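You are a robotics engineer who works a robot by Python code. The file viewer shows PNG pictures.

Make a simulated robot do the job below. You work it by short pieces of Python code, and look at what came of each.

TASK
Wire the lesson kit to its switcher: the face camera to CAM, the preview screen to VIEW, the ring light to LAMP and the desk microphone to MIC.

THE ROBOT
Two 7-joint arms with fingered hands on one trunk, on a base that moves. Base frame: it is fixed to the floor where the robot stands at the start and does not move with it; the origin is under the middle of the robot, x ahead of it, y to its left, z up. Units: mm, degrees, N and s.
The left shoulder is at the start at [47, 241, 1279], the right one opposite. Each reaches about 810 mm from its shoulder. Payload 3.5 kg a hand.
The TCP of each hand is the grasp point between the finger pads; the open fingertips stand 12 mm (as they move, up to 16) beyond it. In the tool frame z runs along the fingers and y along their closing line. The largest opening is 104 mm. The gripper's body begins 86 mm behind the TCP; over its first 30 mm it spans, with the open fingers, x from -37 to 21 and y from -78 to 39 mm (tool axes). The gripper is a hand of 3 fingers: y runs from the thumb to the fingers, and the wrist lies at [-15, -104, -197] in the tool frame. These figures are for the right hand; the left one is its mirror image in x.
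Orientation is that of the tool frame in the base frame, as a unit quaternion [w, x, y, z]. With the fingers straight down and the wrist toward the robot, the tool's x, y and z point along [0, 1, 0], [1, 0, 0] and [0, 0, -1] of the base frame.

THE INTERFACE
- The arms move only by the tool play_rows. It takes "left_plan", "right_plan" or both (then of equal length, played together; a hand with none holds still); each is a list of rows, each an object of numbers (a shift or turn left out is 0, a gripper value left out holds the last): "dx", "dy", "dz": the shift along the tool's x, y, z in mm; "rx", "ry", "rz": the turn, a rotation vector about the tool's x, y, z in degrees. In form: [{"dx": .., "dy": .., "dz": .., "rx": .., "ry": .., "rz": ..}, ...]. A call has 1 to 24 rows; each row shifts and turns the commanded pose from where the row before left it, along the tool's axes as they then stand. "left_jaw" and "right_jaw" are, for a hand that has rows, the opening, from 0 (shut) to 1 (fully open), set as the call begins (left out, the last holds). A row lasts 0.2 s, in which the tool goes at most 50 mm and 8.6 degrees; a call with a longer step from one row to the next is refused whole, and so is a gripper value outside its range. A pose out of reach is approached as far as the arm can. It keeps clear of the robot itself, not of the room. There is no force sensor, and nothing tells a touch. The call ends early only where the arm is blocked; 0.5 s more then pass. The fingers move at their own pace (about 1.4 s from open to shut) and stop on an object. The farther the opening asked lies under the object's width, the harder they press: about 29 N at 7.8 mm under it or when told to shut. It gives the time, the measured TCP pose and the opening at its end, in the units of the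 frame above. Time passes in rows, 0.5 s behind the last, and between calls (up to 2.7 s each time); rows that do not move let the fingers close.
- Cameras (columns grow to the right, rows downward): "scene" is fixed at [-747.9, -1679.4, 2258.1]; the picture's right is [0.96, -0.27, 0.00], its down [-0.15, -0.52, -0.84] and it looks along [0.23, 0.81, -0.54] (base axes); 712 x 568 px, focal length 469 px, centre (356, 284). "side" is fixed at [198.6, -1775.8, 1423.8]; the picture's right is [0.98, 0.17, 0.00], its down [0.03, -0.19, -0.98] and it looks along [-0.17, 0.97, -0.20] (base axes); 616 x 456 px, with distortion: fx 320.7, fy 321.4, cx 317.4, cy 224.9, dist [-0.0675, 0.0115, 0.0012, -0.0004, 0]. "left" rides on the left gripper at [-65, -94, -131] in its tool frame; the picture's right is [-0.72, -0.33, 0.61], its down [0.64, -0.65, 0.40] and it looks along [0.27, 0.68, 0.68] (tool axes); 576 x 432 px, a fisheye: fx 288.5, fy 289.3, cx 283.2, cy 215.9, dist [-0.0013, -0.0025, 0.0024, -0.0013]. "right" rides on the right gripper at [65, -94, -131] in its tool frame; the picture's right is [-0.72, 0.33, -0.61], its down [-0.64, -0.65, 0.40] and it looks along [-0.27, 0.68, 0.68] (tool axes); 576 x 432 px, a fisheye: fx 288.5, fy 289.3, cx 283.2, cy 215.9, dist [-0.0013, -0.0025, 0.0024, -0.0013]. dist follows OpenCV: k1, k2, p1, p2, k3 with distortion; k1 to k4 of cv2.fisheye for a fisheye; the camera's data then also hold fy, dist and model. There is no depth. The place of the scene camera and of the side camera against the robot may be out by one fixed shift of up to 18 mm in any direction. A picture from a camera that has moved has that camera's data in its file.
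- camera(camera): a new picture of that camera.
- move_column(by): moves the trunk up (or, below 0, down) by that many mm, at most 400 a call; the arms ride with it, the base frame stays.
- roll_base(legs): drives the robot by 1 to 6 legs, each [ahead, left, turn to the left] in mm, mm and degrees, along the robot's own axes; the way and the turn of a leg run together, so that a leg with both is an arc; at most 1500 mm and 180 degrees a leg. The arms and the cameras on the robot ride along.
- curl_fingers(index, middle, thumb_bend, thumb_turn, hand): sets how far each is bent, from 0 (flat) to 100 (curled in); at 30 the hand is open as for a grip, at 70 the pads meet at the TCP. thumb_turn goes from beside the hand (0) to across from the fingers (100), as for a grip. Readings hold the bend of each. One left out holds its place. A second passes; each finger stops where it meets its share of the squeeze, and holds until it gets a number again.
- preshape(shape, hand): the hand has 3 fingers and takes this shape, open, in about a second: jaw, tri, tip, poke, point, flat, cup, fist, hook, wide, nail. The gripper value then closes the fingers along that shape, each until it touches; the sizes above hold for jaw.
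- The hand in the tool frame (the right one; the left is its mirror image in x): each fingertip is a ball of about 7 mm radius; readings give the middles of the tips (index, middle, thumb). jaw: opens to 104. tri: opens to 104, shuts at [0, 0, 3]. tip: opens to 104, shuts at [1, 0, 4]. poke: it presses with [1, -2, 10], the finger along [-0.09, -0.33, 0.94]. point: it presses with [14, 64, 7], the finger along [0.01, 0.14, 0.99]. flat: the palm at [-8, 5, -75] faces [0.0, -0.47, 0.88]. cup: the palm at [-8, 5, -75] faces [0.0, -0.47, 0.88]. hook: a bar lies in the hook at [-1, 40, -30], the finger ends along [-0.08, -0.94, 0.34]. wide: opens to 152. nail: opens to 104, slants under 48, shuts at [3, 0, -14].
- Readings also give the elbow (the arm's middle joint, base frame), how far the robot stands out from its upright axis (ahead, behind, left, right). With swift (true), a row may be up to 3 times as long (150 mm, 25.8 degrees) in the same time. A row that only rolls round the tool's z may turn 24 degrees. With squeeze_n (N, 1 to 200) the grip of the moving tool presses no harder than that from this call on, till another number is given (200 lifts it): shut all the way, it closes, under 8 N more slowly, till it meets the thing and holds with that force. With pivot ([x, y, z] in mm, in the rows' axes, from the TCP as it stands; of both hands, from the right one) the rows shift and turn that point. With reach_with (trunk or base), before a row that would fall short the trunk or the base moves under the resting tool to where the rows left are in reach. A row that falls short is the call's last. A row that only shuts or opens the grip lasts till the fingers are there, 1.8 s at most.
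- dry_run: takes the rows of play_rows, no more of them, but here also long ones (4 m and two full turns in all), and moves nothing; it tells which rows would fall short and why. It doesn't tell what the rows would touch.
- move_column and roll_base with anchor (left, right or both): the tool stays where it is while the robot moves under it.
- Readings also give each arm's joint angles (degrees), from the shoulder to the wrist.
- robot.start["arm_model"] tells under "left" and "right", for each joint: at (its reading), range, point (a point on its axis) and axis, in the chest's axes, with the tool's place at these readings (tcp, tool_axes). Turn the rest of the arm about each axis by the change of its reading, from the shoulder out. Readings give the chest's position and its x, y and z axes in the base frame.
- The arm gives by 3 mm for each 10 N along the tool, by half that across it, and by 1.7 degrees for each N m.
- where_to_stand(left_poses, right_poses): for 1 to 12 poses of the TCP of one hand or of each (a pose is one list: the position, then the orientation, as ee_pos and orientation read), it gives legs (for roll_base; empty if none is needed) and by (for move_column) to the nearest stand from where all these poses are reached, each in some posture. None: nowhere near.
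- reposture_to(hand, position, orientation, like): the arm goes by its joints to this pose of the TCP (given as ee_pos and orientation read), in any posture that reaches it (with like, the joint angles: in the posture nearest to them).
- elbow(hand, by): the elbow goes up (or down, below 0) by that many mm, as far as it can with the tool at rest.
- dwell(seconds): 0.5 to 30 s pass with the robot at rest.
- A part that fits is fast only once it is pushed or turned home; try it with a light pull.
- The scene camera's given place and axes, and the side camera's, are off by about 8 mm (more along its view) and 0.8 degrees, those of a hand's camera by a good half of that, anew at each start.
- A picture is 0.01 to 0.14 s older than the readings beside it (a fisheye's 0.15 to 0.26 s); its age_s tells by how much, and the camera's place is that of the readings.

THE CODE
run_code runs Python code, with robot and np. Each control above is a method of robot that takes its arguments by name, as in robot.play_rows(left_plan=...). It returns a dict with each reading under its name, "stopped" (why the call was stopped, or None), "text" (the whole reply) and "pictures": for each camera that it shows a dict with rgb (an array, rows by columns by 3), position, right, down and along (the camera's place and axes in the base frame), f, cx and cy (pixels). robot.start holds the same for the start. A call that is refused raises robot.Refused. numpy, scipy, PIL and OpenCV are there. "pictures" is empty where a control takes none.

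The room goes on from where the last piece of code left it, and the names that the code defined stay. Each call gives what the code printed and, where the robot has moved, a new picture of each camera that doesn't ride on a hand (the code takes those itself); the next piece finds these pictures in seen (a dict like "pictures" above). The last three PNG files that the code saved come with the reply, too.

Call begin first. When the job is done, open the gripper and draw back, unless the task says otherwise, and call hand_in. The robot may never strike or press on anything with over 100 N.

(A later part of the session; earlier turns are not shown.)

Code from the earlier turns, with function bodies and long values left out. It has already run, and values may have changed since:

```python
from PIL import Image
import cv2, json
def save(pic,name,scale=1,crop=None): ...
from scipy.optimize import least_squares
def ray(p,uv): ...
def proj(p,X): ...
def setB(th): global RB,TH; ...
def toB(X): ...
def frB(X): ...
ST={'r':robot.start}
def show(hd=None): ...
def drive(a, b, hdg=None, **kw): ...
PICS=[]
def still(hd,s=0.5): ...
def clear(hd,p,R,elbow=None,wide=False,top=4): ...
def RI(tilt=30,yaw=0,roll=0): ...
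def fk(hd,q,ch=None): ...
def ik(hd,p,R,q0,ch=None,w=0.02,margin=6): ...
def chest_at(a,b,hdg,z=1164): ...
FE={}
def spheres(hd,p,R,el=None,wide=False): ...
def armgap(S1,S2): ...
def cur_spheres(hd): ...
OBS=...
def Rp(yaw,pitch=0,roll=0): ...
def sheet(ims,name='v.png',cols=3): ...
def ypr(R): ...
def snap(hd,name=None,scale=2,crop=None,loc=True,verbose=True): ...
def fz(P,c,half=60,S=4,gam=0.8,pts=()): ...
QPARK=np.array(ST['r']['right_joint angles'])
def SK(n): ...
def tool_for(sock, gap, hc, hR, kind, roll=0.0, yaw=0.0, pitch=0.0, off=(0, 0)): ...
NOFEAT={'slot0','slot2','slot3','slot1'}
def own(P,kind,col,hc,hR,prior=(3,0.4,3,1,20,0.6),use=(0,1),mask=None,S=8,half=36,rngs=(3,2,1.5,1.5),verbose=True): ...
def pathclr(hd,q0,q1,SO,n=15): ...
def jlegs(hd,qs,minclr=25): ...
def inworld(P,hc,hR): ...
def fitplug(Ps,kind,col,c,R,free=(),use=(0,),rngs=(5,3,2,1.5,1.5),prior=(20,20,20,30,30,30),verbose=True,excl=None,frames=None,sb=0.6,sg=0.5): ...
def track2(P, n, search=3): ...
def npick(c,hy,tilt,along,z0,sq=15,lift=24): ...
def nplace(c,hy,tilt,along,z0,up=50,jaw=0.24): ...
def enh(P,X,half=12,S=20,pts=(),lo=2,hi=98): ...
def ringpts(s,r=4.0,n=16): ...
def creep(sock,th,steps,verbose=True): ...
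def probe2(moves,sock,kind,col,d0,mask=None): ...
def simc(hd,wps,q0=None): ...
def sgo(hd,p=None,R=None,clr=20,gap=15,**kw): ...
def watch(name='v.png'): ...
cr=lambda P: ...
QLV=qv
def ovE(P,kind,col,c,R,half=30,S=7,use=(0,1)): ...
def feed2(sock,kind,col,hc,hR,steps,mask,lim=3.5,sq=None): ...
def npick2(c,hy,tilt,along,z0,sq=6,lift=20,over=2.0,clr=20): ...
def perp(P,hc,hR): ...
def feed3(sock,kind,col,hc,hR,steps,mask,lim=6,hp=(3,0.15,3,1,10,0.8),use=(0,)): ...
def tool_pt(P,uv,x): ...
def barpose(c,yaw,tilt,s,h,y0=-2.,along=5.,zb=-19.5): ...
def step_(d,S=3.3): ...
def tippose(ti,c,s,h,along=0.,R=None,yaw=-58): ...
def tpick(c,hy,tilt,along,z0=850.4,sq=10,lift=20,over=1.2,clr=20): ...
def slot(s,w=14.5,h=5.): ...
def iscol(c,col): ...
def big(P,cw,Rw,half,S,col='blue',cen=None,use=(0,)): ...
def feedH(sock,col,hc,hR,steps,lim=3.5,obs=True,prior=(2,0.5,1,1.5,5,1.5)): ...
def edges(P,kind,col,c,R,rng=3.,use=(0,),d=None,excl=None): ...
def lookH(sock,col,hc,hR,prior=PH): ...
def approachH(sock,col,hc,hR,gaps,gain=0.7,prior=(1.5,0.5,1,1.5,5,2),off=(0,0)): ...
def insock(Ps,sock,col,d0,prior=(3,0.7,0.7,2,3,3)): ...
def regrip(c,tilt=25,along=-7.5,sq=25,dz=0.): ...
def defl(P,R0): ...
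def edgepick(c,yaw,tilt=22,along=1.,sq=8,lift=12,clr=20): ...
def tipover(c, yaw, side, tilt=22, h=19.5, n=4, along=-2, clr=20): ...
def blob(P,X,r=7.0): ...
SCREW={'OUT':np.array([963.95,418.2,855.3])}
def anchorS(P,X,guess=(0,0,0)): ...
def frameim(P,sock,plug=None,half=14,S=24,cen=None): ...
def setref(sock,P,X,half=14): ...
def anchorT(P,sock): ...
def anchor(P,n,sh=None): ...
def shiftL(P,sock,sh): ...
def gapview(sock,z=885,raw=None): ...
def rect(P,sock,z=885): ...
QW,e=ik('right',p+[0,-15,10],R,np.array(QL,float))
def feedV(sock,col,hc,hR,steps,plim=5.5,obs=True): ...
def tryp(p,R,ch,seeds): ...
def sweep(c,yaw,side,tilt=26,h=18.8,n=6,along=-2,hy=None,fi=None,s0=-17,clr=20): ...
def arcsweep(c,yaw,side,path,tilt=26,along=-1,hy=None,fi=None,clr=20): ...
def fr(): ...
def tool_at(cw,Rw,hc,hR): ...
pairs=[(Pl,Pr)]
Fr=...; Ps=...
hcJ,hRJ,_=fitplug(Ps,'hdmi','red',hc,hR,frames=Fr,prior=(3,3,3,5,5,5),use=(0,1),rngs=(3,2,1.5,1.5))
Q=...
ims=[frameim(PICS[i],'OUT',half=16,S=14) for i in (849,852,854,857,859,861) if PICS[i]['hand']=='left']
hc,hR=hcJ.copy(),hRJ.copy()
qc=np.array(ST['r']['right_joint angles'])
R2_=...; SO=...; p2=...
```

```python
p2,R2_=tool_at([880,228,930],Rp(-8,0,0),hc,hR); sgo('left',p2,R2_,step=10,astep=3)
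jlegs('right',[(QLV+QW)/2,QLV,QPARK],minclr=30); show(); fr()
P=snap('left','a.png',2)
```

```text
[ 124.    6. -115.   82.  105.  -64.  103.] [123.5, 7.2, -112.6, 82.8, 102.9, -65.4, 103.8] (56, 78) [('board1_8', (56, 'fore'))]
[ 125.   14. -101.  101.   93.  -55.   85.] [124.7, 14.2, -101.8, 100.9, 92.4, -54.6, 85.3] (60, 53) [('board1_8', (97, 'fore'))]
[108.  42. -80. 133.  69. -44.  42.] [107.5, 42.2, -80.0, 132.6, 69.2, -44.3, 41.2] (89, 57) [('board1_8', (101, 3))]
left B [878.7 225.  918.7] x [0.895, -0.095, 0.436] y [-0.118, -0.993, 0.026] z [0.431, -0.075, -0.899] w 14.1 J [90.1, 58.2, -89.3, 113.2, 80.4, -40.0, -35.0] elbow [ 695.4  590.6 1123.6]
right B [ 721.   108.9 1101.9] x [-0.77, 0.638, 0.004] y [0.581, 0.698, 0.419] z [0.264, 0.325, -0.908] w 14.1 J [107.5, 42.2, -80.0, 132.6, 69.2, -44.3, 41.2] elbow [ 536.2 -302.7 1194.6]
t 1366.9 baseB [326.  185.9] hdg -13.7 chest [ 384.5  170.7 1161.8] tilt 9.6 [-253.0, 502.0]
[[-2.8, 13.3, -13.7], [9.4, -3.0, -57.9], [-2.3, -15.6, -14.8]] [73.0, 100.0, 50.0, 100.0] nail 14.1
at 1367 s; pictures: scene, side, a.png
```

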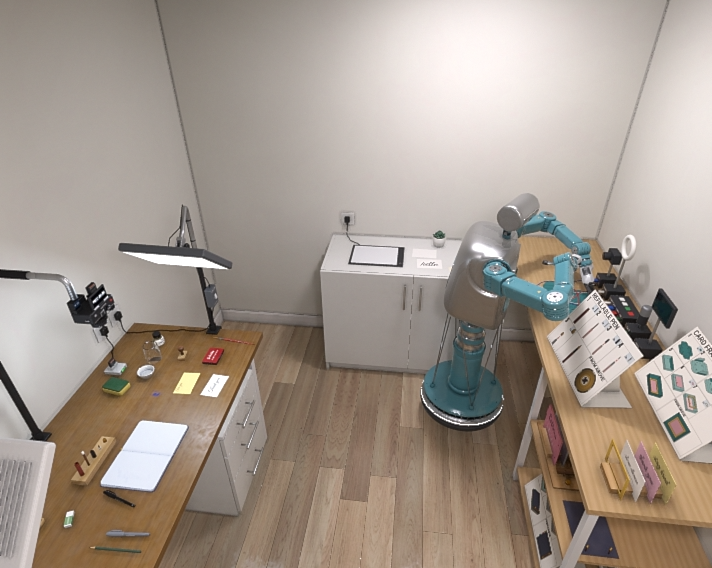

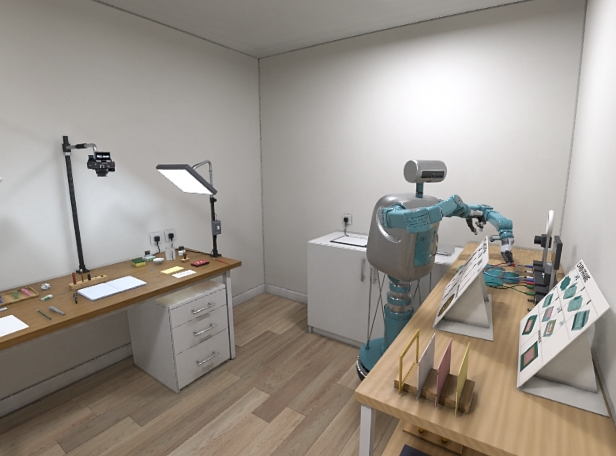

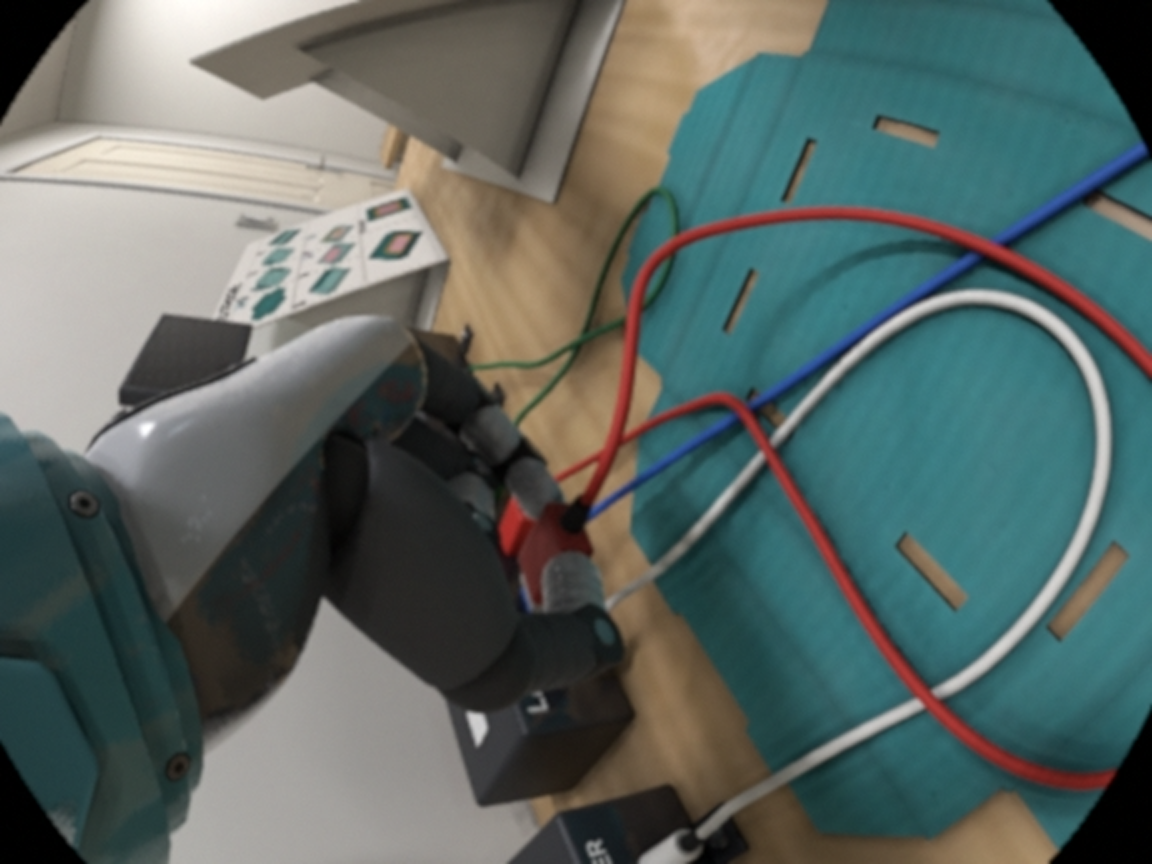

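```python
qR=np.array(ST['r']['right_joint angles']); qL=np.array(ST['r']['left_joint angles'])
pV,RV=tool_for('VIDEO',4,hc,hR,'hdmi'); print(pV,ypr(RV@RI(25,0).T))
for base in ((326,186,-13.7),(328,150,-13.7),(328,150,-20),(328,150,-25),(330,135,-25),(332,155,-28)):
    ch=chest_at(*base,1162)
    pr,Rr,pts,_=fk('right',qR,ch); SR=spheres('right',pr,Rr,pts[3])
    pl,Rl,ptl,_=fk('left',qL,ch)
    q,e=ik('left',pV,RV,[89,12,-92,60,70,-40,-16],ch); el=fk('left',q,ch)[2][3]
    q2,e2=ik('left',pV+[16,0,0],RV,q,ch)
    print(base,'R',pr.round(),clear('right',pr,Rr,pts[3],top=1),'Lnow',pl.round(),clear('left',pl,Rl,ptl[3],top=1),'| V',round(e,1),round(e2,1),q2.round(),el.round(),'gap',round(armgap(spheres('left',pV,RV,el),SR)),clear('left',pV,RV,el,top=3))
```

```text
[ 949.  -132.7  871.2] [1.1, 1.2, -1.4]
(326, 186, -13.7) R [ 719.  111. 1104.] [('board1_8', (104, 3))] Lnow [878. 228. 921.] [('table', (75, 11))] | V 23.0 30.6 [ 86. -17. -90.  27.  81. -30. -40.] [ 697.  224. 1095.] gap -9 [('board1_3', (11, 0)), ('board1_2', (12, 0)), ('board1_4', (16, 0))]
(328, 150, -13.7) R [ 721.   75. 1104.] [('board1_8', (85, 4))] Lnow [880. 192. 921.] [('table', (75, 11))] | V 0.1 7.5 [ 87. -17. -90.  23.  88. -34. -47.] [ 701.  191. 1096.] gap 0 [('board1_3', (11, 0)), ('board1_2', (12, 0)), ('board1_4', (16, 0))]
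(328, 150, -20) R [ 711.   32. 1104.] [('board1_7', (67, 11))] Lnow [881. 131. 921.] [('table', (75, 11))] | V 0.0 0.0 [ 88.  -2. -90.  42.  75. -37. -29.] [ 753.  223. 1099.] gap 61 [('board1_3', (11, 0)), ('board1_2', (12, 0)), ('board1_4', (16, 0))]
(328, 150, -25) R [ 699.   -1. 1104.] [('board1_8', (59, 8))] Lnow [877.  83. 921.] [('table', (75, 11))] | V 0.0 0.0 [ 88.   9. -92.  55.  68. -37. -17.] [ 780.  234. 1101.] gap 96 [('board1_3', (11, 0)), ('board1_2', (12, 0)), ('board1_4', (16, 0))]
(330, 135, -25) R [ 701.  -16. 1104.] [('board1_8', (49, 10))] Lnow [879.  68. 921.] [('table', (75, 11))] | V 0.0 0.0 [ 88.  13. -92.  61.  65. -38. -14.] [ 788.  237. 1100.] gap 101 [('board1_3', (11, 0)), ('board1_2', (12, 0)), ('board1_4', (16, 0))]
(332, 155, -28) R [ 695.  -15. 1104.] [('board1_8', (54, 10))] Lnow [877.  59. 921.] [('table', (75, 11))] | V 0.0 0.0 [ 88.  14. -92.  61.  63. -38. -11.] [ 797.  240. 1100.] gap 108 [('board1_3', (11, 0)), ('board1_2', (12, 0)), ('board1_4', (16, 0))]
at 1367 s; pictures: none, as the robot has not moved
```

```python
res=drive(328,148,-24); print(res['stopped']); show(); fr()
P=snap('left','a.png',2); print(P['T'][0], list(P['obs']))
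print(SCREW, NOFEAT, list(FE))
```

```text
None
left B [880.6  88.2 919.6] x [0.863, -0.252, 0.438] y [-0.293, -0.956, 0.026] z [0.412, -0.15, -0.898] w 14.1 J [90.2, 58.2, -89.3, 113.2, 80.4, -40.0, -35.0] elbow [ 765.6  481.1 1128.4]
right B [ 704.2    2.4 1102.6] x [-0.642, 0.767, 0.005] y [0.699, 0.583, 0.416] z [0.316, 0.27, -0.91] w 14.1 J [107.6, 42.2, -80.0, 132.5, 69.4, -44.3, 41.2] elbow [ 447.2 -369.2 1195.9]
t 1368.6 baseB [329.4 149.4] hdg -24.1 chest [ 384.   123.4 1160. ] tilt 9.6 [-255.0, 499.0]
[[-2.8, 13.3, -13.7], [9.4, -3.0, -57.9], [-2.3, -15.6, -14.8]] [73.0, 100.0, 50.0, 100.0] nail 14.1
 loc 1190 ['wMIC', 'btn3'] d [-1.77, -0.72, 0.03, -0.02, 0.02, -0.08] res 0.04
[878.6  86.4 920.3] ['wMIC', 'btn3']
{'OUT': array([964. , 418.2, 855.3])} {'slot2', 'slot3', 'slot1', 'slot0'} ['wOUT', 'wPOWER', 'wLAMP', 'wCAM', 'wVIEW', 'wMIC', 'wMOUT', 'wVIDEO', 'OUT', 'POWER', 'LAMP', 'CAM', 'VIEW', 'MIC', 'MOUT', 'VIDEO', 'slot0', 'slot1', 'slot2', 'slot3', 'slot4', 'slot5', 'slot6', 'slot7', 'btn0', 'btn1', 'btn2', 'btn3']
at 1369 s; pictures: scene, side, a.png
```

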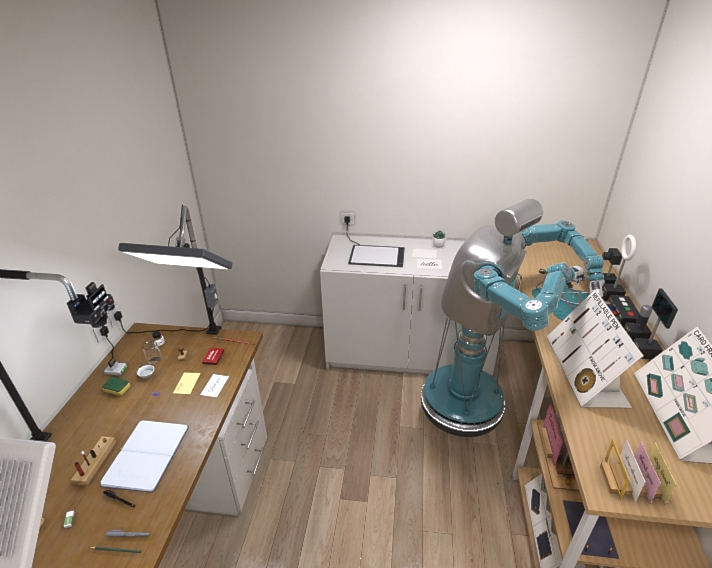

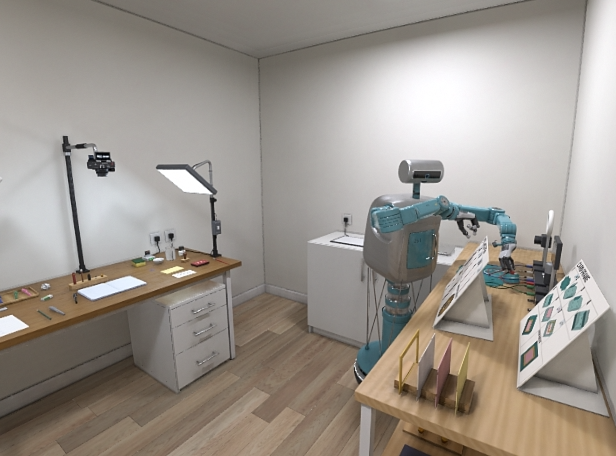

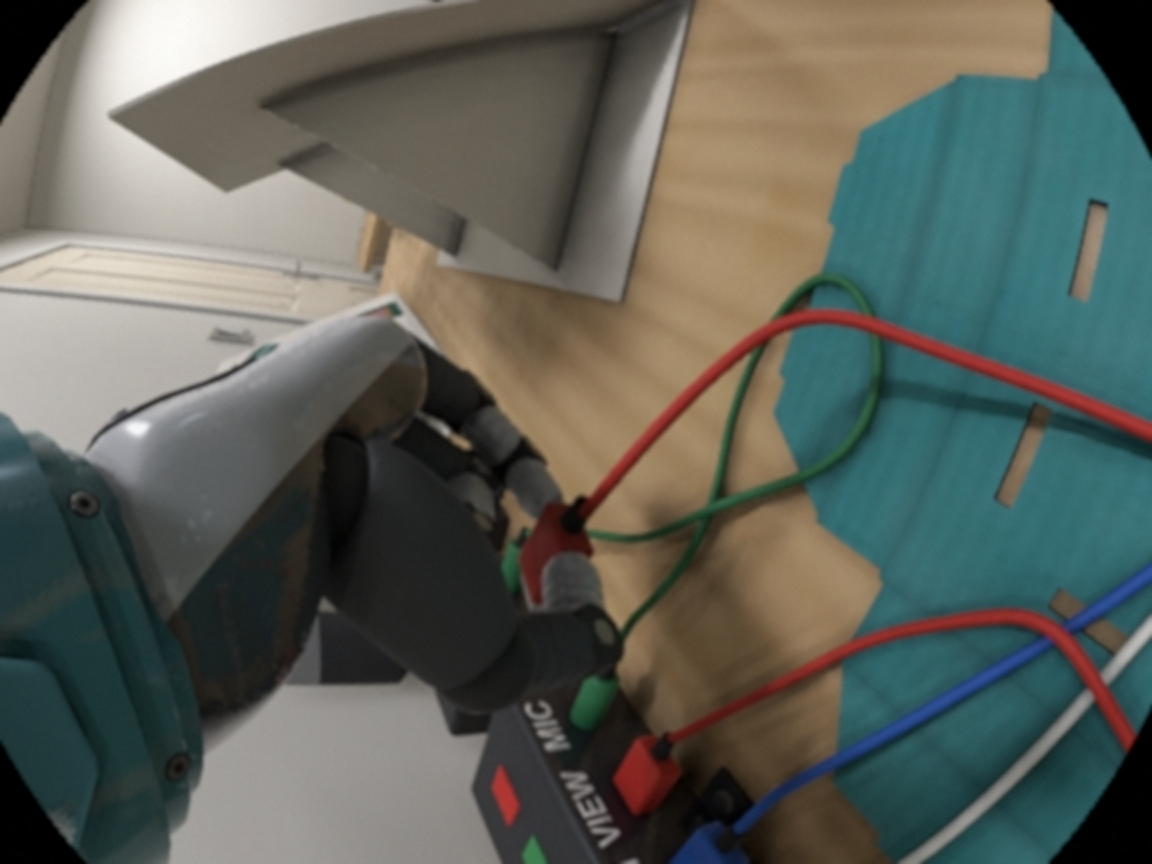

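```python
im=cv2.resize(np.asarray(P['rgb']),None,fx=2,fy=2,interpolation=cv2.INTER_CUBIC); T=P['T']
cands=[(915,-20,925),(930,-70,925),(940,-100,925),(945,-125,925),(945,-131,905),(942,-100,885),(942,-110,880),(942,-131,880),(940,-150,900),(945,-160,925)]
for k,cwt in enumerate(cands):
    p2,R2_=tool_at(cwt,Rp(0,0,0),hc,hR); Xt=R2_.T@(SK('VIDEO')-p2); u=proj(P,frB(T[0]+T[1]@Xt))*2
    cv2.drawMarker(im,tuple(int(v) for v in u),(255,255,0),0,9,1); cv2.putText(im,str(k),(int(u[0])+4,int(u[1])-4),0,0.5,(255,255,0),1)
    print(k,cwt,simc('left',[(p2,R2_)])[:3],clear('left',p2,R2_,top=3))
for n in OBS:
    if n.startswith('board1'):
        lo,hi=OBS[n]; u=proj(P,frB(np.array([hi[0],hi[1],lo[2]],float)))*2; cv2.circle(im,tuple(int(v) for v in u),3,(255,0,255),-1)
Image.fromarray(im).save('a.png')
```

```text
0 (915, -20, 925) (0.005664408429016633, (61, 'board1_3', 5), np.float64(87.04269194268986)) [('board1_3', (61, 5)), ('micbox', (62, 11)), ('board1_4', (62, 4))]
1 (930, -70, 925) (0.0039804352385830015, (48, 'micbox', 11), np.float64(83.87753945252163)) [('micbox', (48, 11)), ('board1_5', (49, 3)), ('board1_6', (49, 3))]
2 (940, -100, 925) (0.003465372288093206, (29, 'board1_4', 0), np.float64(84.91535316466585)) [('board1_4', (29, 0)), ('board1_5', (30, 0)), ('board1_6', (36, 1))]
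3 (945, -125, 925) (0.003148789673393389, (14, 'board1_4', 0), np.float64(79.95344731299429)) [('board1_4', (14, 0)), ('board1_5', (17, 0)), ('board1_3', (24, 0))]
4 (945, -131, 905) (0.0029525489739798075, (10, 'board1_3', 0), np.float64(81.49641229273507)) [('board1_3', (10, 0)), ('board1_4', (11, 0)), ('board1_5', (18, 1))]
5 (942, -100, 885) (0.0032198033856447933, (29, 'board1_3', 0), np.float64(98.23287673818598)) [('board1_3', (29, 0)), ('table', (31, 11)), ('board1_4', (31, 0))]
6 (942, -110, 880) (0.003314335331759801, (21, 'board1_3', 0), np.float64(96.23989816402971)) [('board1_3', (21, 0)), ('board1_2', (23, 0)), ('board1_4', (24, 0))]
7 (942, -131, 880) (0.003110651849211987, (5, 'board1_3', 0), np.float64(87.13242007880348)) [('board1_3', (5, 0)), ('board1_2', (8, 0)), ('board1_4', (11, 0))]
8 (940, -150, 900) (0.0038118396407599685, (-1, 'board1_3', 0), np.float64(71.84517263910593)) [('board1_3', (-1, 0)), ('board1_4', (3, 0)), ('board1_5', (9, 1))]
9 (945, -160, 925) (0.004424305348083986, (8, 'board1_4', 0), np.float64(62.94535424114727)) [('board1_4', (8, 0)), ('board1_5', (13, 0)), ('board1_3', (19, 0))]
at 1369 s; pictures: a.png
```

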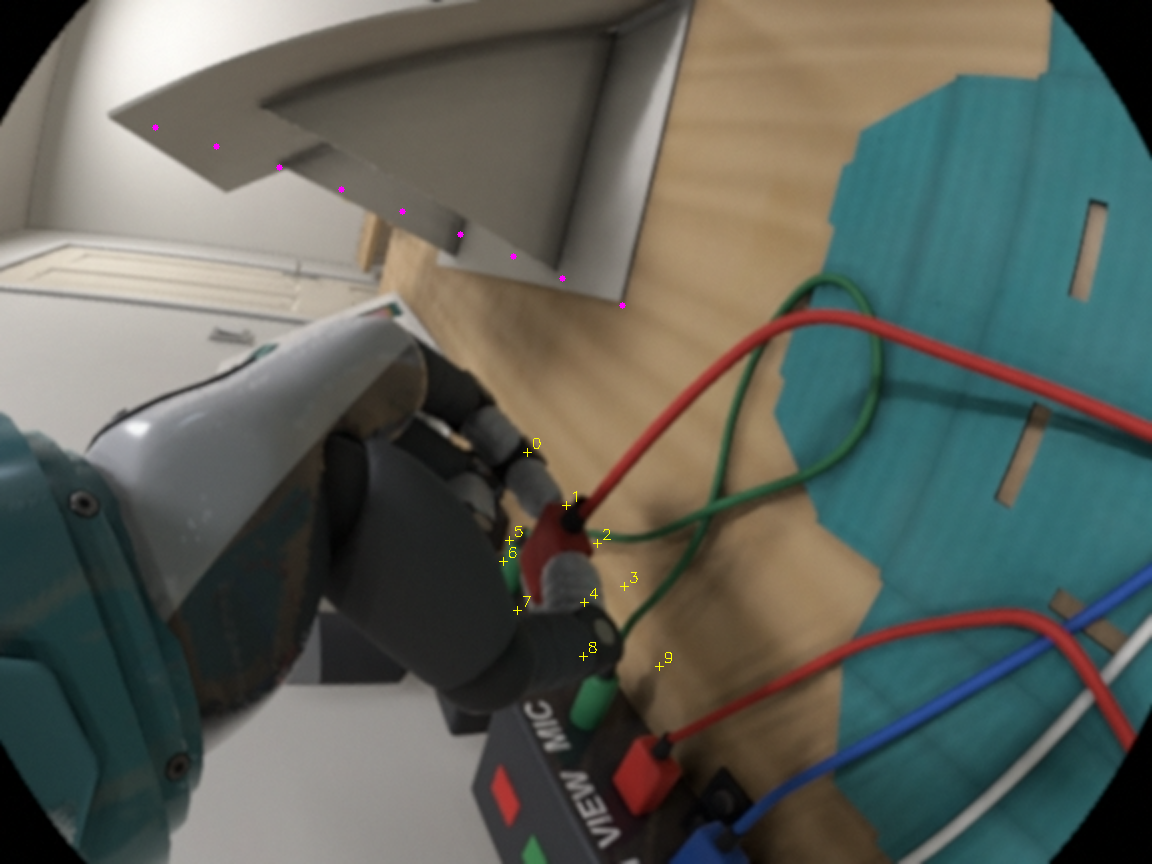

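```python
P0=PICS[P['id']-1]; print(P0['id'],P0['hand'],P0['T'][0])
def tri2(Pa,ua,Pb,ub):
    A=np.zeros((3,3)); b=np.zeros(3)
    for Q,u in ((Pa,ua),(Pb,ub)):
        d=ray(Q,np.array(u,float)/2); d=d/np.linalg.norm(d); M=np.eye(3)-np.outer(d,d); A+=M; b+=M@Q['position']
    X=np.linalg.solve(A,b); return toB(X),np.round([proj(Pa,X)*2-ua,proj(Pb,X)*2-ub],1).tolist()
for nme,ua,ub in (('rib bottom rear',(557,268),(521,177)),('rib top',(262,105),(299,47)),('base corner',(622,300),(553,202)),('panel top left',(110,116),(192,62)),('rib front bottom',(611,35),(577,3))):
    print(nme,tri2(P,ua,P0,ub))
```

```text
1189 left [879.2 224.9 919.1]
rib bottom rear (array([ 811. , -139.9,  847.3]), [[0.1, 1.6], [-0.0, -1.2]])
rib top (array([ 753.4, -108.6, 1051.5]), [[1.4, -0.4], [-1.1, 0.3]])
base corner (array([812.9, -39.2, 853.3]), [[-0.1, 1.4], [0.1, -1.0]])
panel top left (array([ 774.5,  -24.7, 1104.9]), [[0.4, -0.4], [-0.3, 0.3]])
rib front bottom (array([ 658.6, -107. ,  869.2]), [[3.9, 4.4], [-3.0, -3.5]])
at 1369 s; pictures: none, as the robot has not moved
```

```python
for Q,u in ((P,(557,268)),(P0,(521,177))):
    d=RB.T@ray(Q,np.array(u,float)/2); o=toB(Q['position']); print((o+d*(853-o[2])/d[2]).round(1))
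OBS_old=dict(OBS)
for k in range(9):
    lo,hi=OBS_old['board1_%d'%k]; lo=np.array(lo,float); hi=np.array(hi,float)
    OBS['board1_%d'%k]=(lo.tolist(),[hi[0],-95.,hi[2]])
    OBS['panel_%d'%k]=(lo.tolist(),[min(lo[0]+35,782),-35.,hi[2]])
OBS['b1base']=([615,-480,849],[816,-36,857])
for cwt,yw in (((900,20,928),-8),((925,-70,925),0)):
    p2,R2_=tool_at(cwt,Rp(yw,0,0),hc,hR); print(simc('left',[(p2,R2_)])); sgo('left',p2,R2_,step=12,astep=3)
P=snap('left','a.png',2); fr(); show('left')
```

```text
[ 809.4 -128.3  853. ]
[ 810.4 -122.1  853. ]
(0.006395555200252657, (74, 'sw', 11), np.float64(116.3829050722695), array([ 89.7,  43.8, -87.7, 105.3,  63.2, -45.2, -11.6]))
(0.0011165338139182874, (46, 'panel_8', 2), np.float64(80.13206523689476), array([ 90.1,  24.8, -87.3,  85.8,  56.7, -48.5,  -2.3]))
 loc 1191 ['wMOUT'] d [-0.16, 0.28, -0.61, 0.02, 0.02, 0.01] res 0.03
[[-2.8, 13.3, -13.7], [9.4, -3.0, -57.9], [-2.3, -15.6, -14.8]] [73.0, 100.0, 50.0, 100.0] nail 14.1
left B [925.5 -71.4 916.4] x [0.895, 0.024, 0.445] y [0.014, -1.0, 0.024] z [0.445, -0.016, -0.895] w 14.1 J [90.1, 25.0, -87.6, 86.0, 56.7, -48.1, -2.5] elbow [ 797.3  310.  1113.6]
t 1372.5 baseB [329.4 149.2] hdg -24.1 chest [ 383.2  122.8 1161.8] tilt 9.5 [-255.0, 499.0]
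at 1372 s; pictures: scene, side, a.png
```

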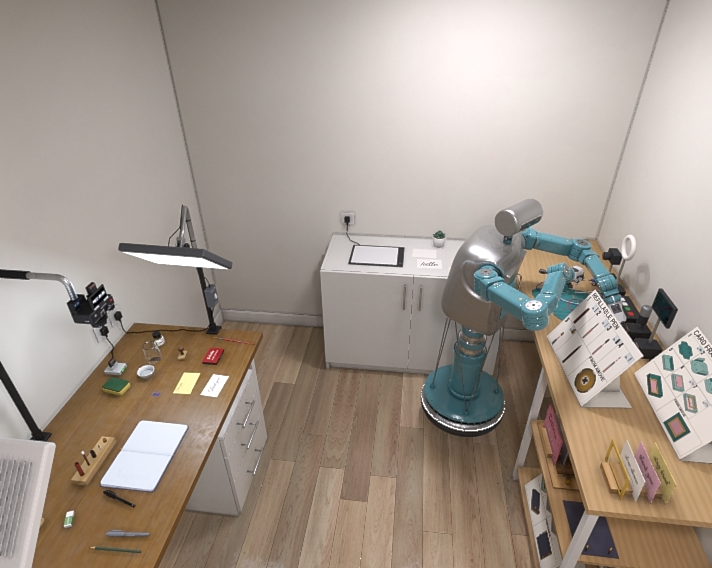

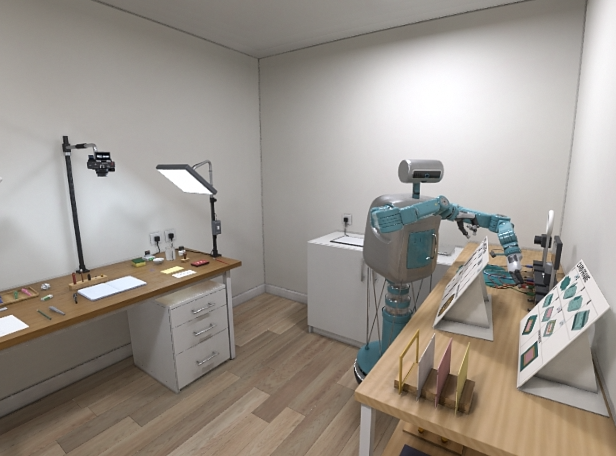

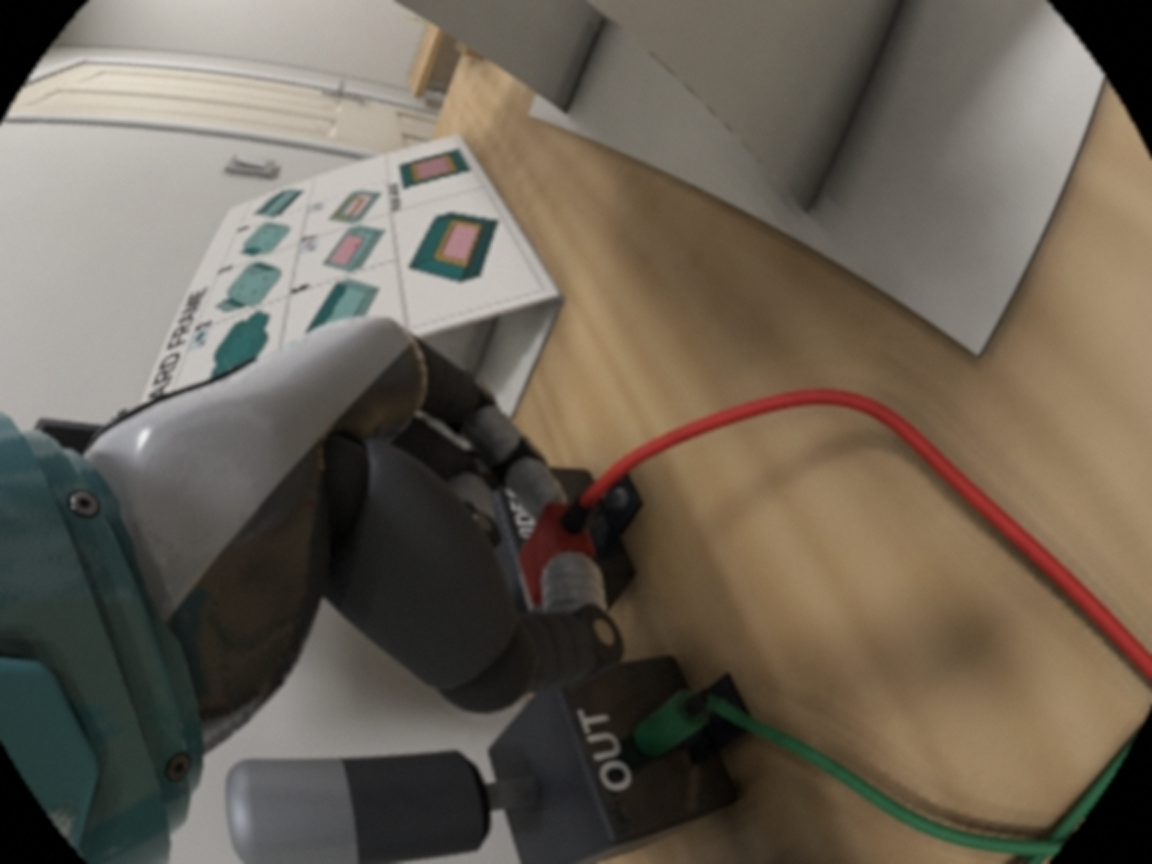

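```python
VV=[]
def goplug(cwt,yw=0,pit=0,ro=0,step=8,clr=15):
    p2,R2_=tool_at(cwt,Rp(yw,pit,ro),hc,hR); sgo('left',p2,R2_,step=step,astep=3,clr=clr); still('left'); return snap('left')
P=goplug((942,-131,925)); VV.append(P); save(P,'a.png',2)
sheet([frameim(P,'VIDEO',half=22,S=16),fz(P,SK('VIDEO'),half=50,S=7,gam=0.5,pts=[SK('VIDEO'),np.array([963.95,-131.2,855.3])])],'b.png',2); show('left')
```

```text
left B [ 943.8 -131.7  916.3] x [0.896, 0.033, 0.443] y [0.024, -0.999, 0.025] z [0.443, -0.012, -0.896] w 14.1 J [90.3, 11.8, -86.5, 66.5, 61.1, -45.9, -10.0] elbow [ 784.1  243.6 1113.9]
t 1375.0 baseB [329.4 149.2] hdg -24.1 chest [ 383.2  122.7 1161.8] tilt 9.5 [-255.0, 499.0]
at 1375 s; pictures: scene, side, a.png, b.png
```

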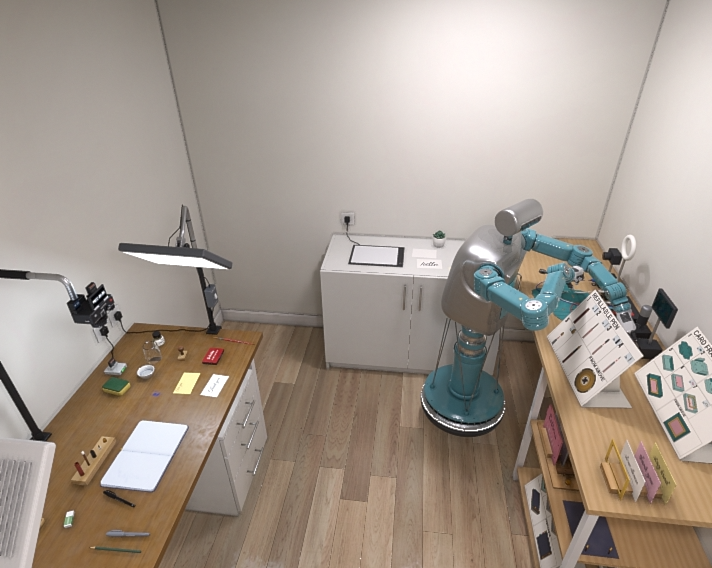

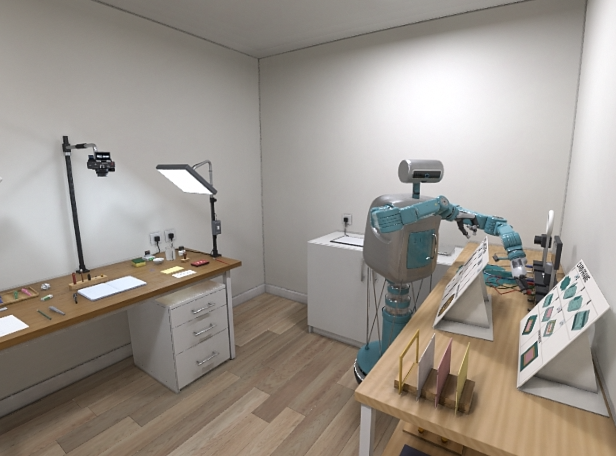

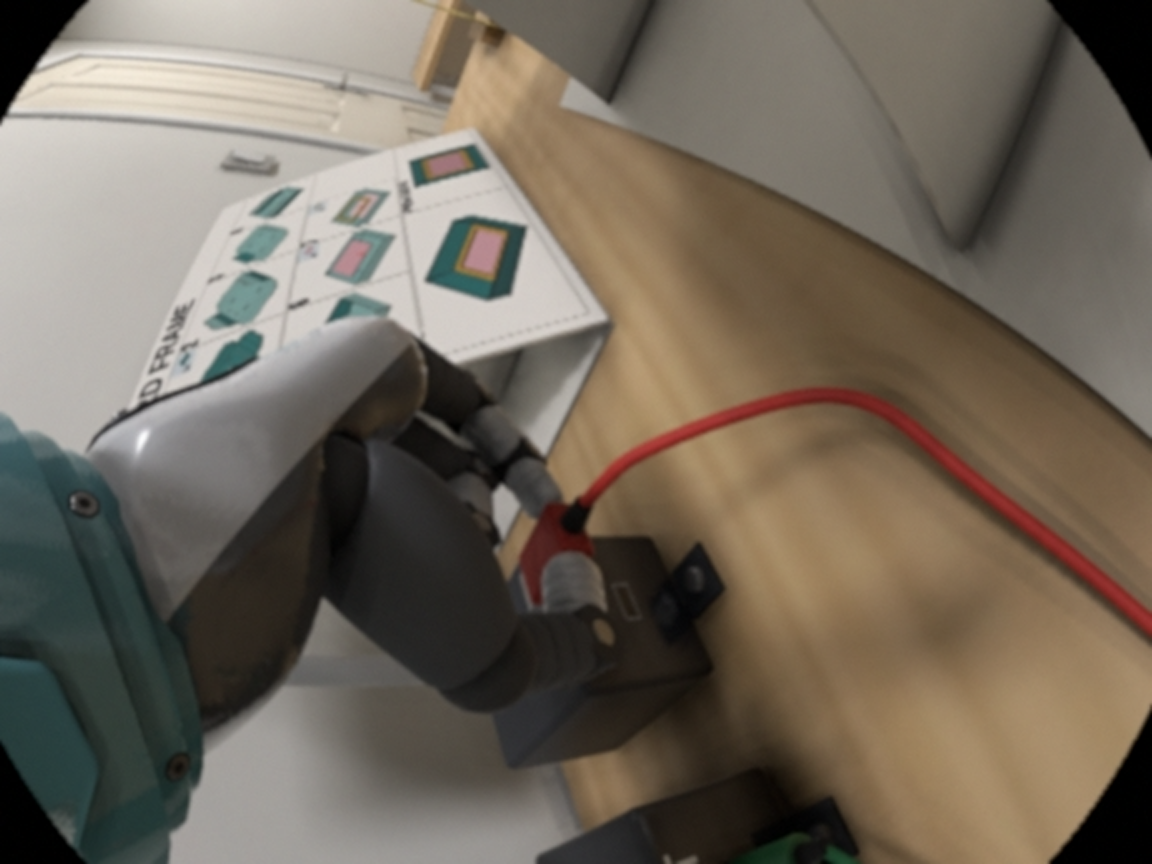

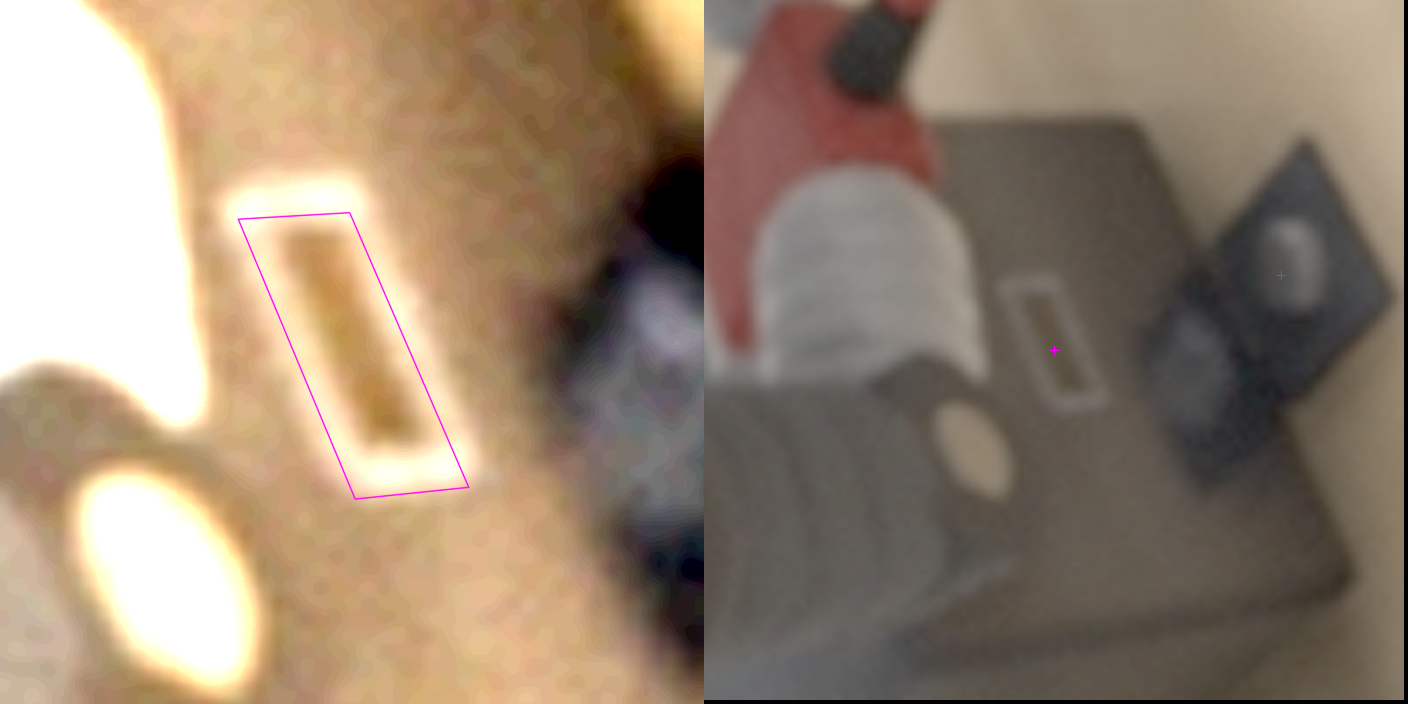

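```python
from scipy.ndimage import map_coordinates, gaussian_filter
def gray(P): return gaussian_filter(np.asarray(P['rgb']).astype(float).mean(2),0.5)
def ridge(P,X0,X1,n=12,rng=3.,off=1.9):
    # signed offset (px, along the image normal) of a bright line from its projected place
    G=gray(P); X=np.linspace(X0,X1,n); uv=proj(P,frB(X)); t=uv[-1]-uv[0]; t/=np.linalg.norm(t); nn=np.array([-t[1],t[0]])
    s=np.arange(-rng-off,rng+off+1e-6,0.05); pr=np.array([map_coordinates(G,[(uv+k*nn)[:,1],(uv+k*nn)[:,0]],order=3,prefilter=True).mean() for k in s]) if False else None
    pts=uv[None]+s[:,None,None]*nn; x0,y0=int(pts[...,0].min())-6,int(pts[...,1].min())-6; sub=G[y0:int(pts[...,1].max())+7,x0:int(pts[...,0].max())+7]
    pr=map_coordinates(sub,[pts[...,1]-y0,pts[...,0]-x0],order=3).mean(1); k=int(round(off/0.05))
    r=pr[k:-k]-0.5*(pr[:-2*k]+pr[2*k:]); i=np.argmax(r); return s[k:-k][i],nn,r[i]
SIDES={'top':([0,-6,3.25],[0,6,3.25]),'bot':([0,-6,-3.25],[0,6,-3.25]),'right':([0,-8,-1.8],[0,-8,1.8]),'left':([0,8,-1.8],[0,8,1.8])}
def frameshift(P,X,sides=SIDES,verbose=True,rng=2.2):
    sh=np.zeros(2)
    A=[];b=[];o=[]
    for k,(a0,a1) in sides.items():
        d,nn,r=ridge(P,X+np.array(a0),X+np.array(a1),rng=rng); A.append(nn); b.append(d); o.append((k,round(d,2),round(r,1)))
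    sh=np.linalg.lstsq(np.array(A),np.array(b),rcond=None)[0]
    if verbose: print(P['id'],o,'shift',sh.round(2))
    return sh
XV=SK('VIDEO').copy()
print(frameshift(P,XV))
for cwt,yw in (((940,-140,925),0),((935,-150,915),0),((925,-140,925),22),((925,-150,915),22)):
    p2,R2_=tool_at(cwt,Rp(yw,0,0),hc,hR); Xt=R2_.T@(XV-p2); T=P['T']; print(cwt,yw,simc('left',[(p2,R2_)]),(proj(P,frB(T[0]+T[1]@Xt))*2).round())
for cwt,yw in (((945,-120,930),-20),((945,-125,925),-12),((948,-105,930),-25)):
    p2,R2_=tool_at(cwt,Rp(yw,0,0),hc,hR); Xt=R2_.T@(XV-p2); T=P['T']; print(cwt,yw,simc('left',[(p2,R2_)]),(proj(P,frB(T[0]+T[1]@Xt))*2).round())
```

```text
1192 [('top', np.float64(-0.45), np.float64(8.8)), ('bot', np.float64(-0.25), np.float64(8.9)), ('right', np.float64(0.95), np.float64(10.8)), ('left', np.float64(1.45), np.float64(12.1))] shift [-0.1 -1.2]
[-0.1 -1.2]
(940, -140, 925) 0 (0.00024666254913216604, (26, 'panel_8', 'fore'), np.float64(71.74961159777354), array([ 90.4,   9.8, -86.4,  64.2,  61.7, -45.8, -10.7])) [633. 627.]
(935, -150, 915) 0 (0.0005575910770217683, (17, 'panel_8', 'fore'), np.float64(67.30537247444607), array([ 89.5,   7.7, -86.8,  61.9,  60.8, -44.9, -10.2])) [613. 659.]
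(925, -140, 925) 22 (0.00529525874204357, (-27, 'board1_5', 0), np.float64(31.39708966909288), array([ 90.6,   4.3, -87.8,  66.6,  42.8, -60.7,  22.2])) [599. 605.]
(925, -150, 915) 22 (0.005123525681451615, (-34, 'board1_5', 1), np.float64(29.051928693979264), array([ 89.7,   1.8, -88.2,  62.6,  42.5, -59. ,  21.7])) [581. 630.]
(945, -120, 930) -20 (0.006826731426619186, (30, 'scrbox', 11), np.float64(89.57812493887826), array([ 87.4,  14.3, -78.4,  60.9,  84.9, -47. , -51.4])) [639. 602.]
(945, -125, 925) -12 (0.00639871424404236, (30, 'scrbox', 11), np.float64(88.63145767620642), array([ 88.6,  13.7, -82.5,  63.4,  76. , -44.2, -35.1])) [630. 602.]
(948, -105, 930) -25 (0.0062574458487568525, (30, 'mic', 3), np.float64(90.55988829039228), array([ 86.4,  16.3, -76. ,  60.7,  90.3, -49.6, -61.4])) [624. 582.]
at 1375 s; pictures: none, as the robot has not moved
```

```python
ims=[]
for cwt,yw in (((943,-126,925),-13),((944,-118,930),-26),((940,-124,928),-26),((943,-128,923),-13),((942,-134,921),0)):
    P=goplug(cwt,yw); VV.append(P); sh=frameshift(P,XV); ims.append(frameim(P,'VIDEO',half=22,S=8))
sheet(ims,'a.png',5)
def triV(VV,prior=(1.5,3,0.7),X0=None,sg=0.5):
    X0=SK('VIDEO') if X0 is None else X0
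    U=[proj(Q,frB(X0))+frameshift(Q,X0,verbose=False) for Q in VV]
    def f(x): return np.r_[np.concatenate([(proj(Q,frB(X0+x))-u)/sg for Q,u in zip(VV,U)]),x/np.array(prior)]
    s=least_squares(f,np.zeros(3)); print('dX',s.x.round(2),'sd',np.sqrt(np.diag(np.linalg.inv(s.jac.T@s.jac))).round(2),'res px',(s.fun[:-3]*sg).round(2).tolist()); return X0+s.x
triV(VV,(100,100,100),sg=0.7); XV2=triV(VV,sg=0.7); print([(Q['id'],list(Q['obs']),Q['d'][:3].round(1).tolist()) for Q in VV])
```

```text
1193 [('top', np.float64(0.45), np.float64(7.7)), ('bot', np.float64(0.5), np.float64(7.6)), ('right', np.float64(-0.0), np.float64(7.9)), ('left', np.float64(0.3), np.float64(11.5))] shift [-0.6 -0.1]
1194 [('top', np.float64(0.05), np.float64(6.5)), ('bot', np.float64(-0.05), np.float64(5.1)), ('right', np.float64(0.95), np.float64(4.7)), ('left', np.float64(0.95), np.float64(3.8))] shift [-0.9 -0.9]
1195 [('top', np.float64(-1.6), np.float64(8.5)), ('bot', np.float64(-1.3), np.float64(6.6)), ('right', np.float64(2.2), np.float64(6.5)), ('left', np.float64(2.2), np.float64(5.4))] shift [-0.2 -2.2]
1196 [('top', np.float64(-0.15), np.float64(8.2)), ('bot', np.float64(0.05), np.float64(7.4)), ('right', np.float64(0.9), np.float64(4.9)), ('left', np.float64(1.55), np.float64(12.9))] shift [-0.7 -1.2]
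1197 [('top', np.float64(-0.15), np.float64(3.2)), ('bot', np.float64(0.15), np.float64(9.6)), ('right', np.float64(0.15), np.float64(9.7)), ('left', np.float64(0.45), np.float64(10.0))] shift [-0.1 -0.3]
dX [-1.6  0.4  1.3] sd [0.9 0.9 0.9] res px [-0.18, 0.6, 0.22, -0.9, 0.33, -0.48, -0.4, 0.89, 0.27, 0.14, -0.22, -0.28]
dX [-0.7 -0.4  0.4] sd [0.6 0.5 0.5] res px [-0.11, 0.29, 0.26, -0.88, 0.41, -0.11, -0.34, 1.21, 0.33, 0.18, -0.13, -0.62]
[(1192, [], [0.0, 0.0, 0.0]), (1193, [], [0.0, 0.0, 0.0]), (1194, [], [0.0, 0.0, 0.0]), (1195, [], [0.0, 0.0, 0.0]), (1196, [], [0.0, 0.0, 0.0]), (1197, [], [0.0, 0.0, 0.0])]
at 1384 s; pictures: scene, side, a.png
```

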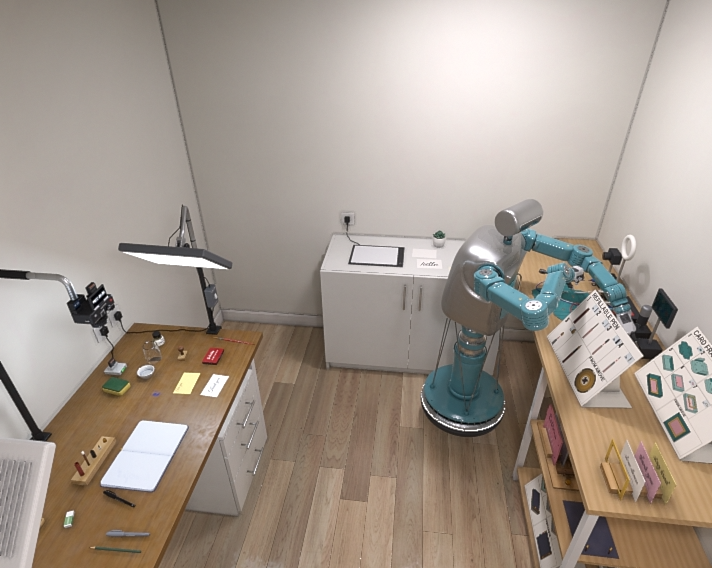

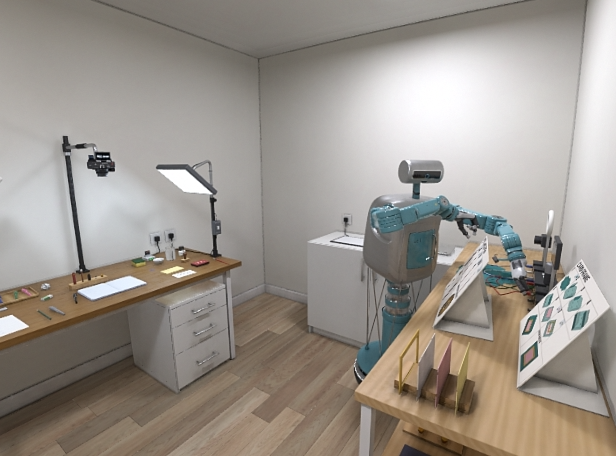

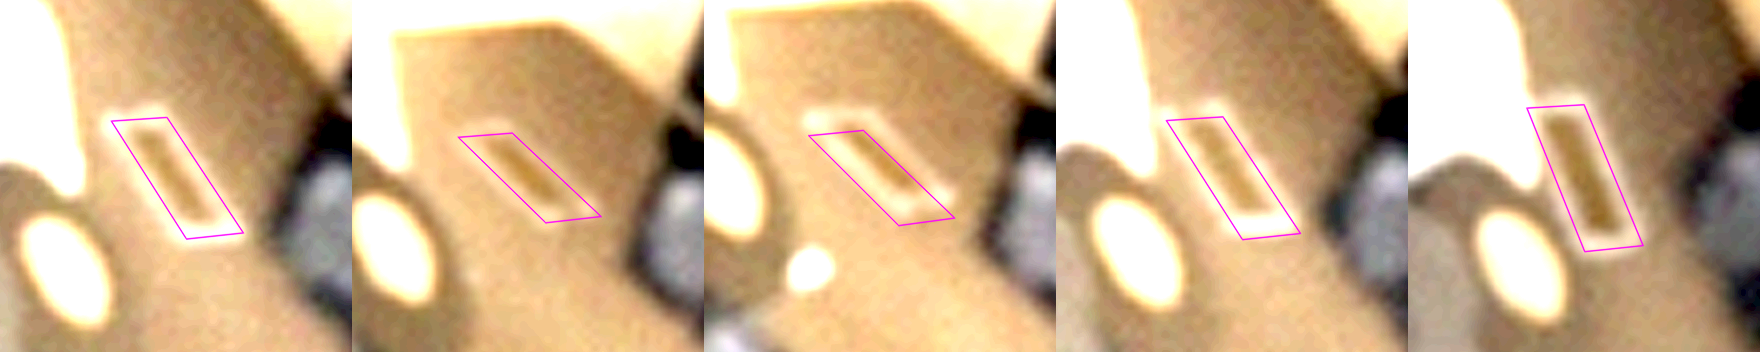

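```python
FE['VIDEO']['X']=XV2.copy() if np.allclose(SK('VIDEO'),FE['VIDEO']['X']) else FE['VIDEO']['X']; XV=XV2.copy(); print(SK('VIDEO'))
# lug screw relative to the frame, from the same views
SC0=np.array([963.95,-131.2,855.3])+(XV-[975.8,-131.2,879.8]); rel=[]
for Q in VV:
    us=blob(Q,SC0); uf=frameshift(Q,XV,verbose=False); rel.append(us-proj(Q,frB(SC0))-uf)
print(np.round(rel,2).tolist())
P=goplug((938,-131.6,900)); P=goplug(XV+[-23.75-10,0,0],step=6); show('left')
h1,R1_,im=own(P,'hdmi','red',hc,hR,prior=(0.5,0.3,0.5,1,2,2),use=(0,))
cw,Rw=inworld(P,hc,hR); print('tip',(cw+Rw[:,0]*23.75-XV).round(2),ypr(Rw))
sheet([frameim(P,'VIDEO',plug=(cw,Rw),half=20,S=16),fz(P,XV-[8,0,0],half=53,S=6,gam=0.5,pts=[XV,SC0]),im],'a.png',3)
```

```text
[ 975.1 -131.6  880.2]
[[3.63, -1.64], [4.56, -3.43], [-0.1, -1.36], [0.2, -1.56], [5.55, -4.7], [3.16, -1.93]]
left B [ 941.8 -136.1  870.4] x [0.897, 0.029, 0.442] y [0.02, -0.999, 0.027] z [0.442, -0.015, -0.897] w 14.1 J [87.1, 10.3, -89.7, 63.0, 59.6, -40.4, -9.6] elbow [ 780.2  237.1 1086.4]
t 1387.1 baseB [329.4 149.2] hdg -24.1 chest [ 384.4  122.9 1159.6] tilt 9.6 [-255.0, 499.0]
own 1199 hc [3.94, -1.69, -7.95] u [0.908, 0.017, 0.419] | world ypr [0.1, 1.5, 0.0] tip [965.16, -133.62, 880.23] n 50
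tip [-10.9  -2.5  -0.8] [-0.2, 0.0, -0.2]
at 1387 s; pictures: scene, side, a.png
```

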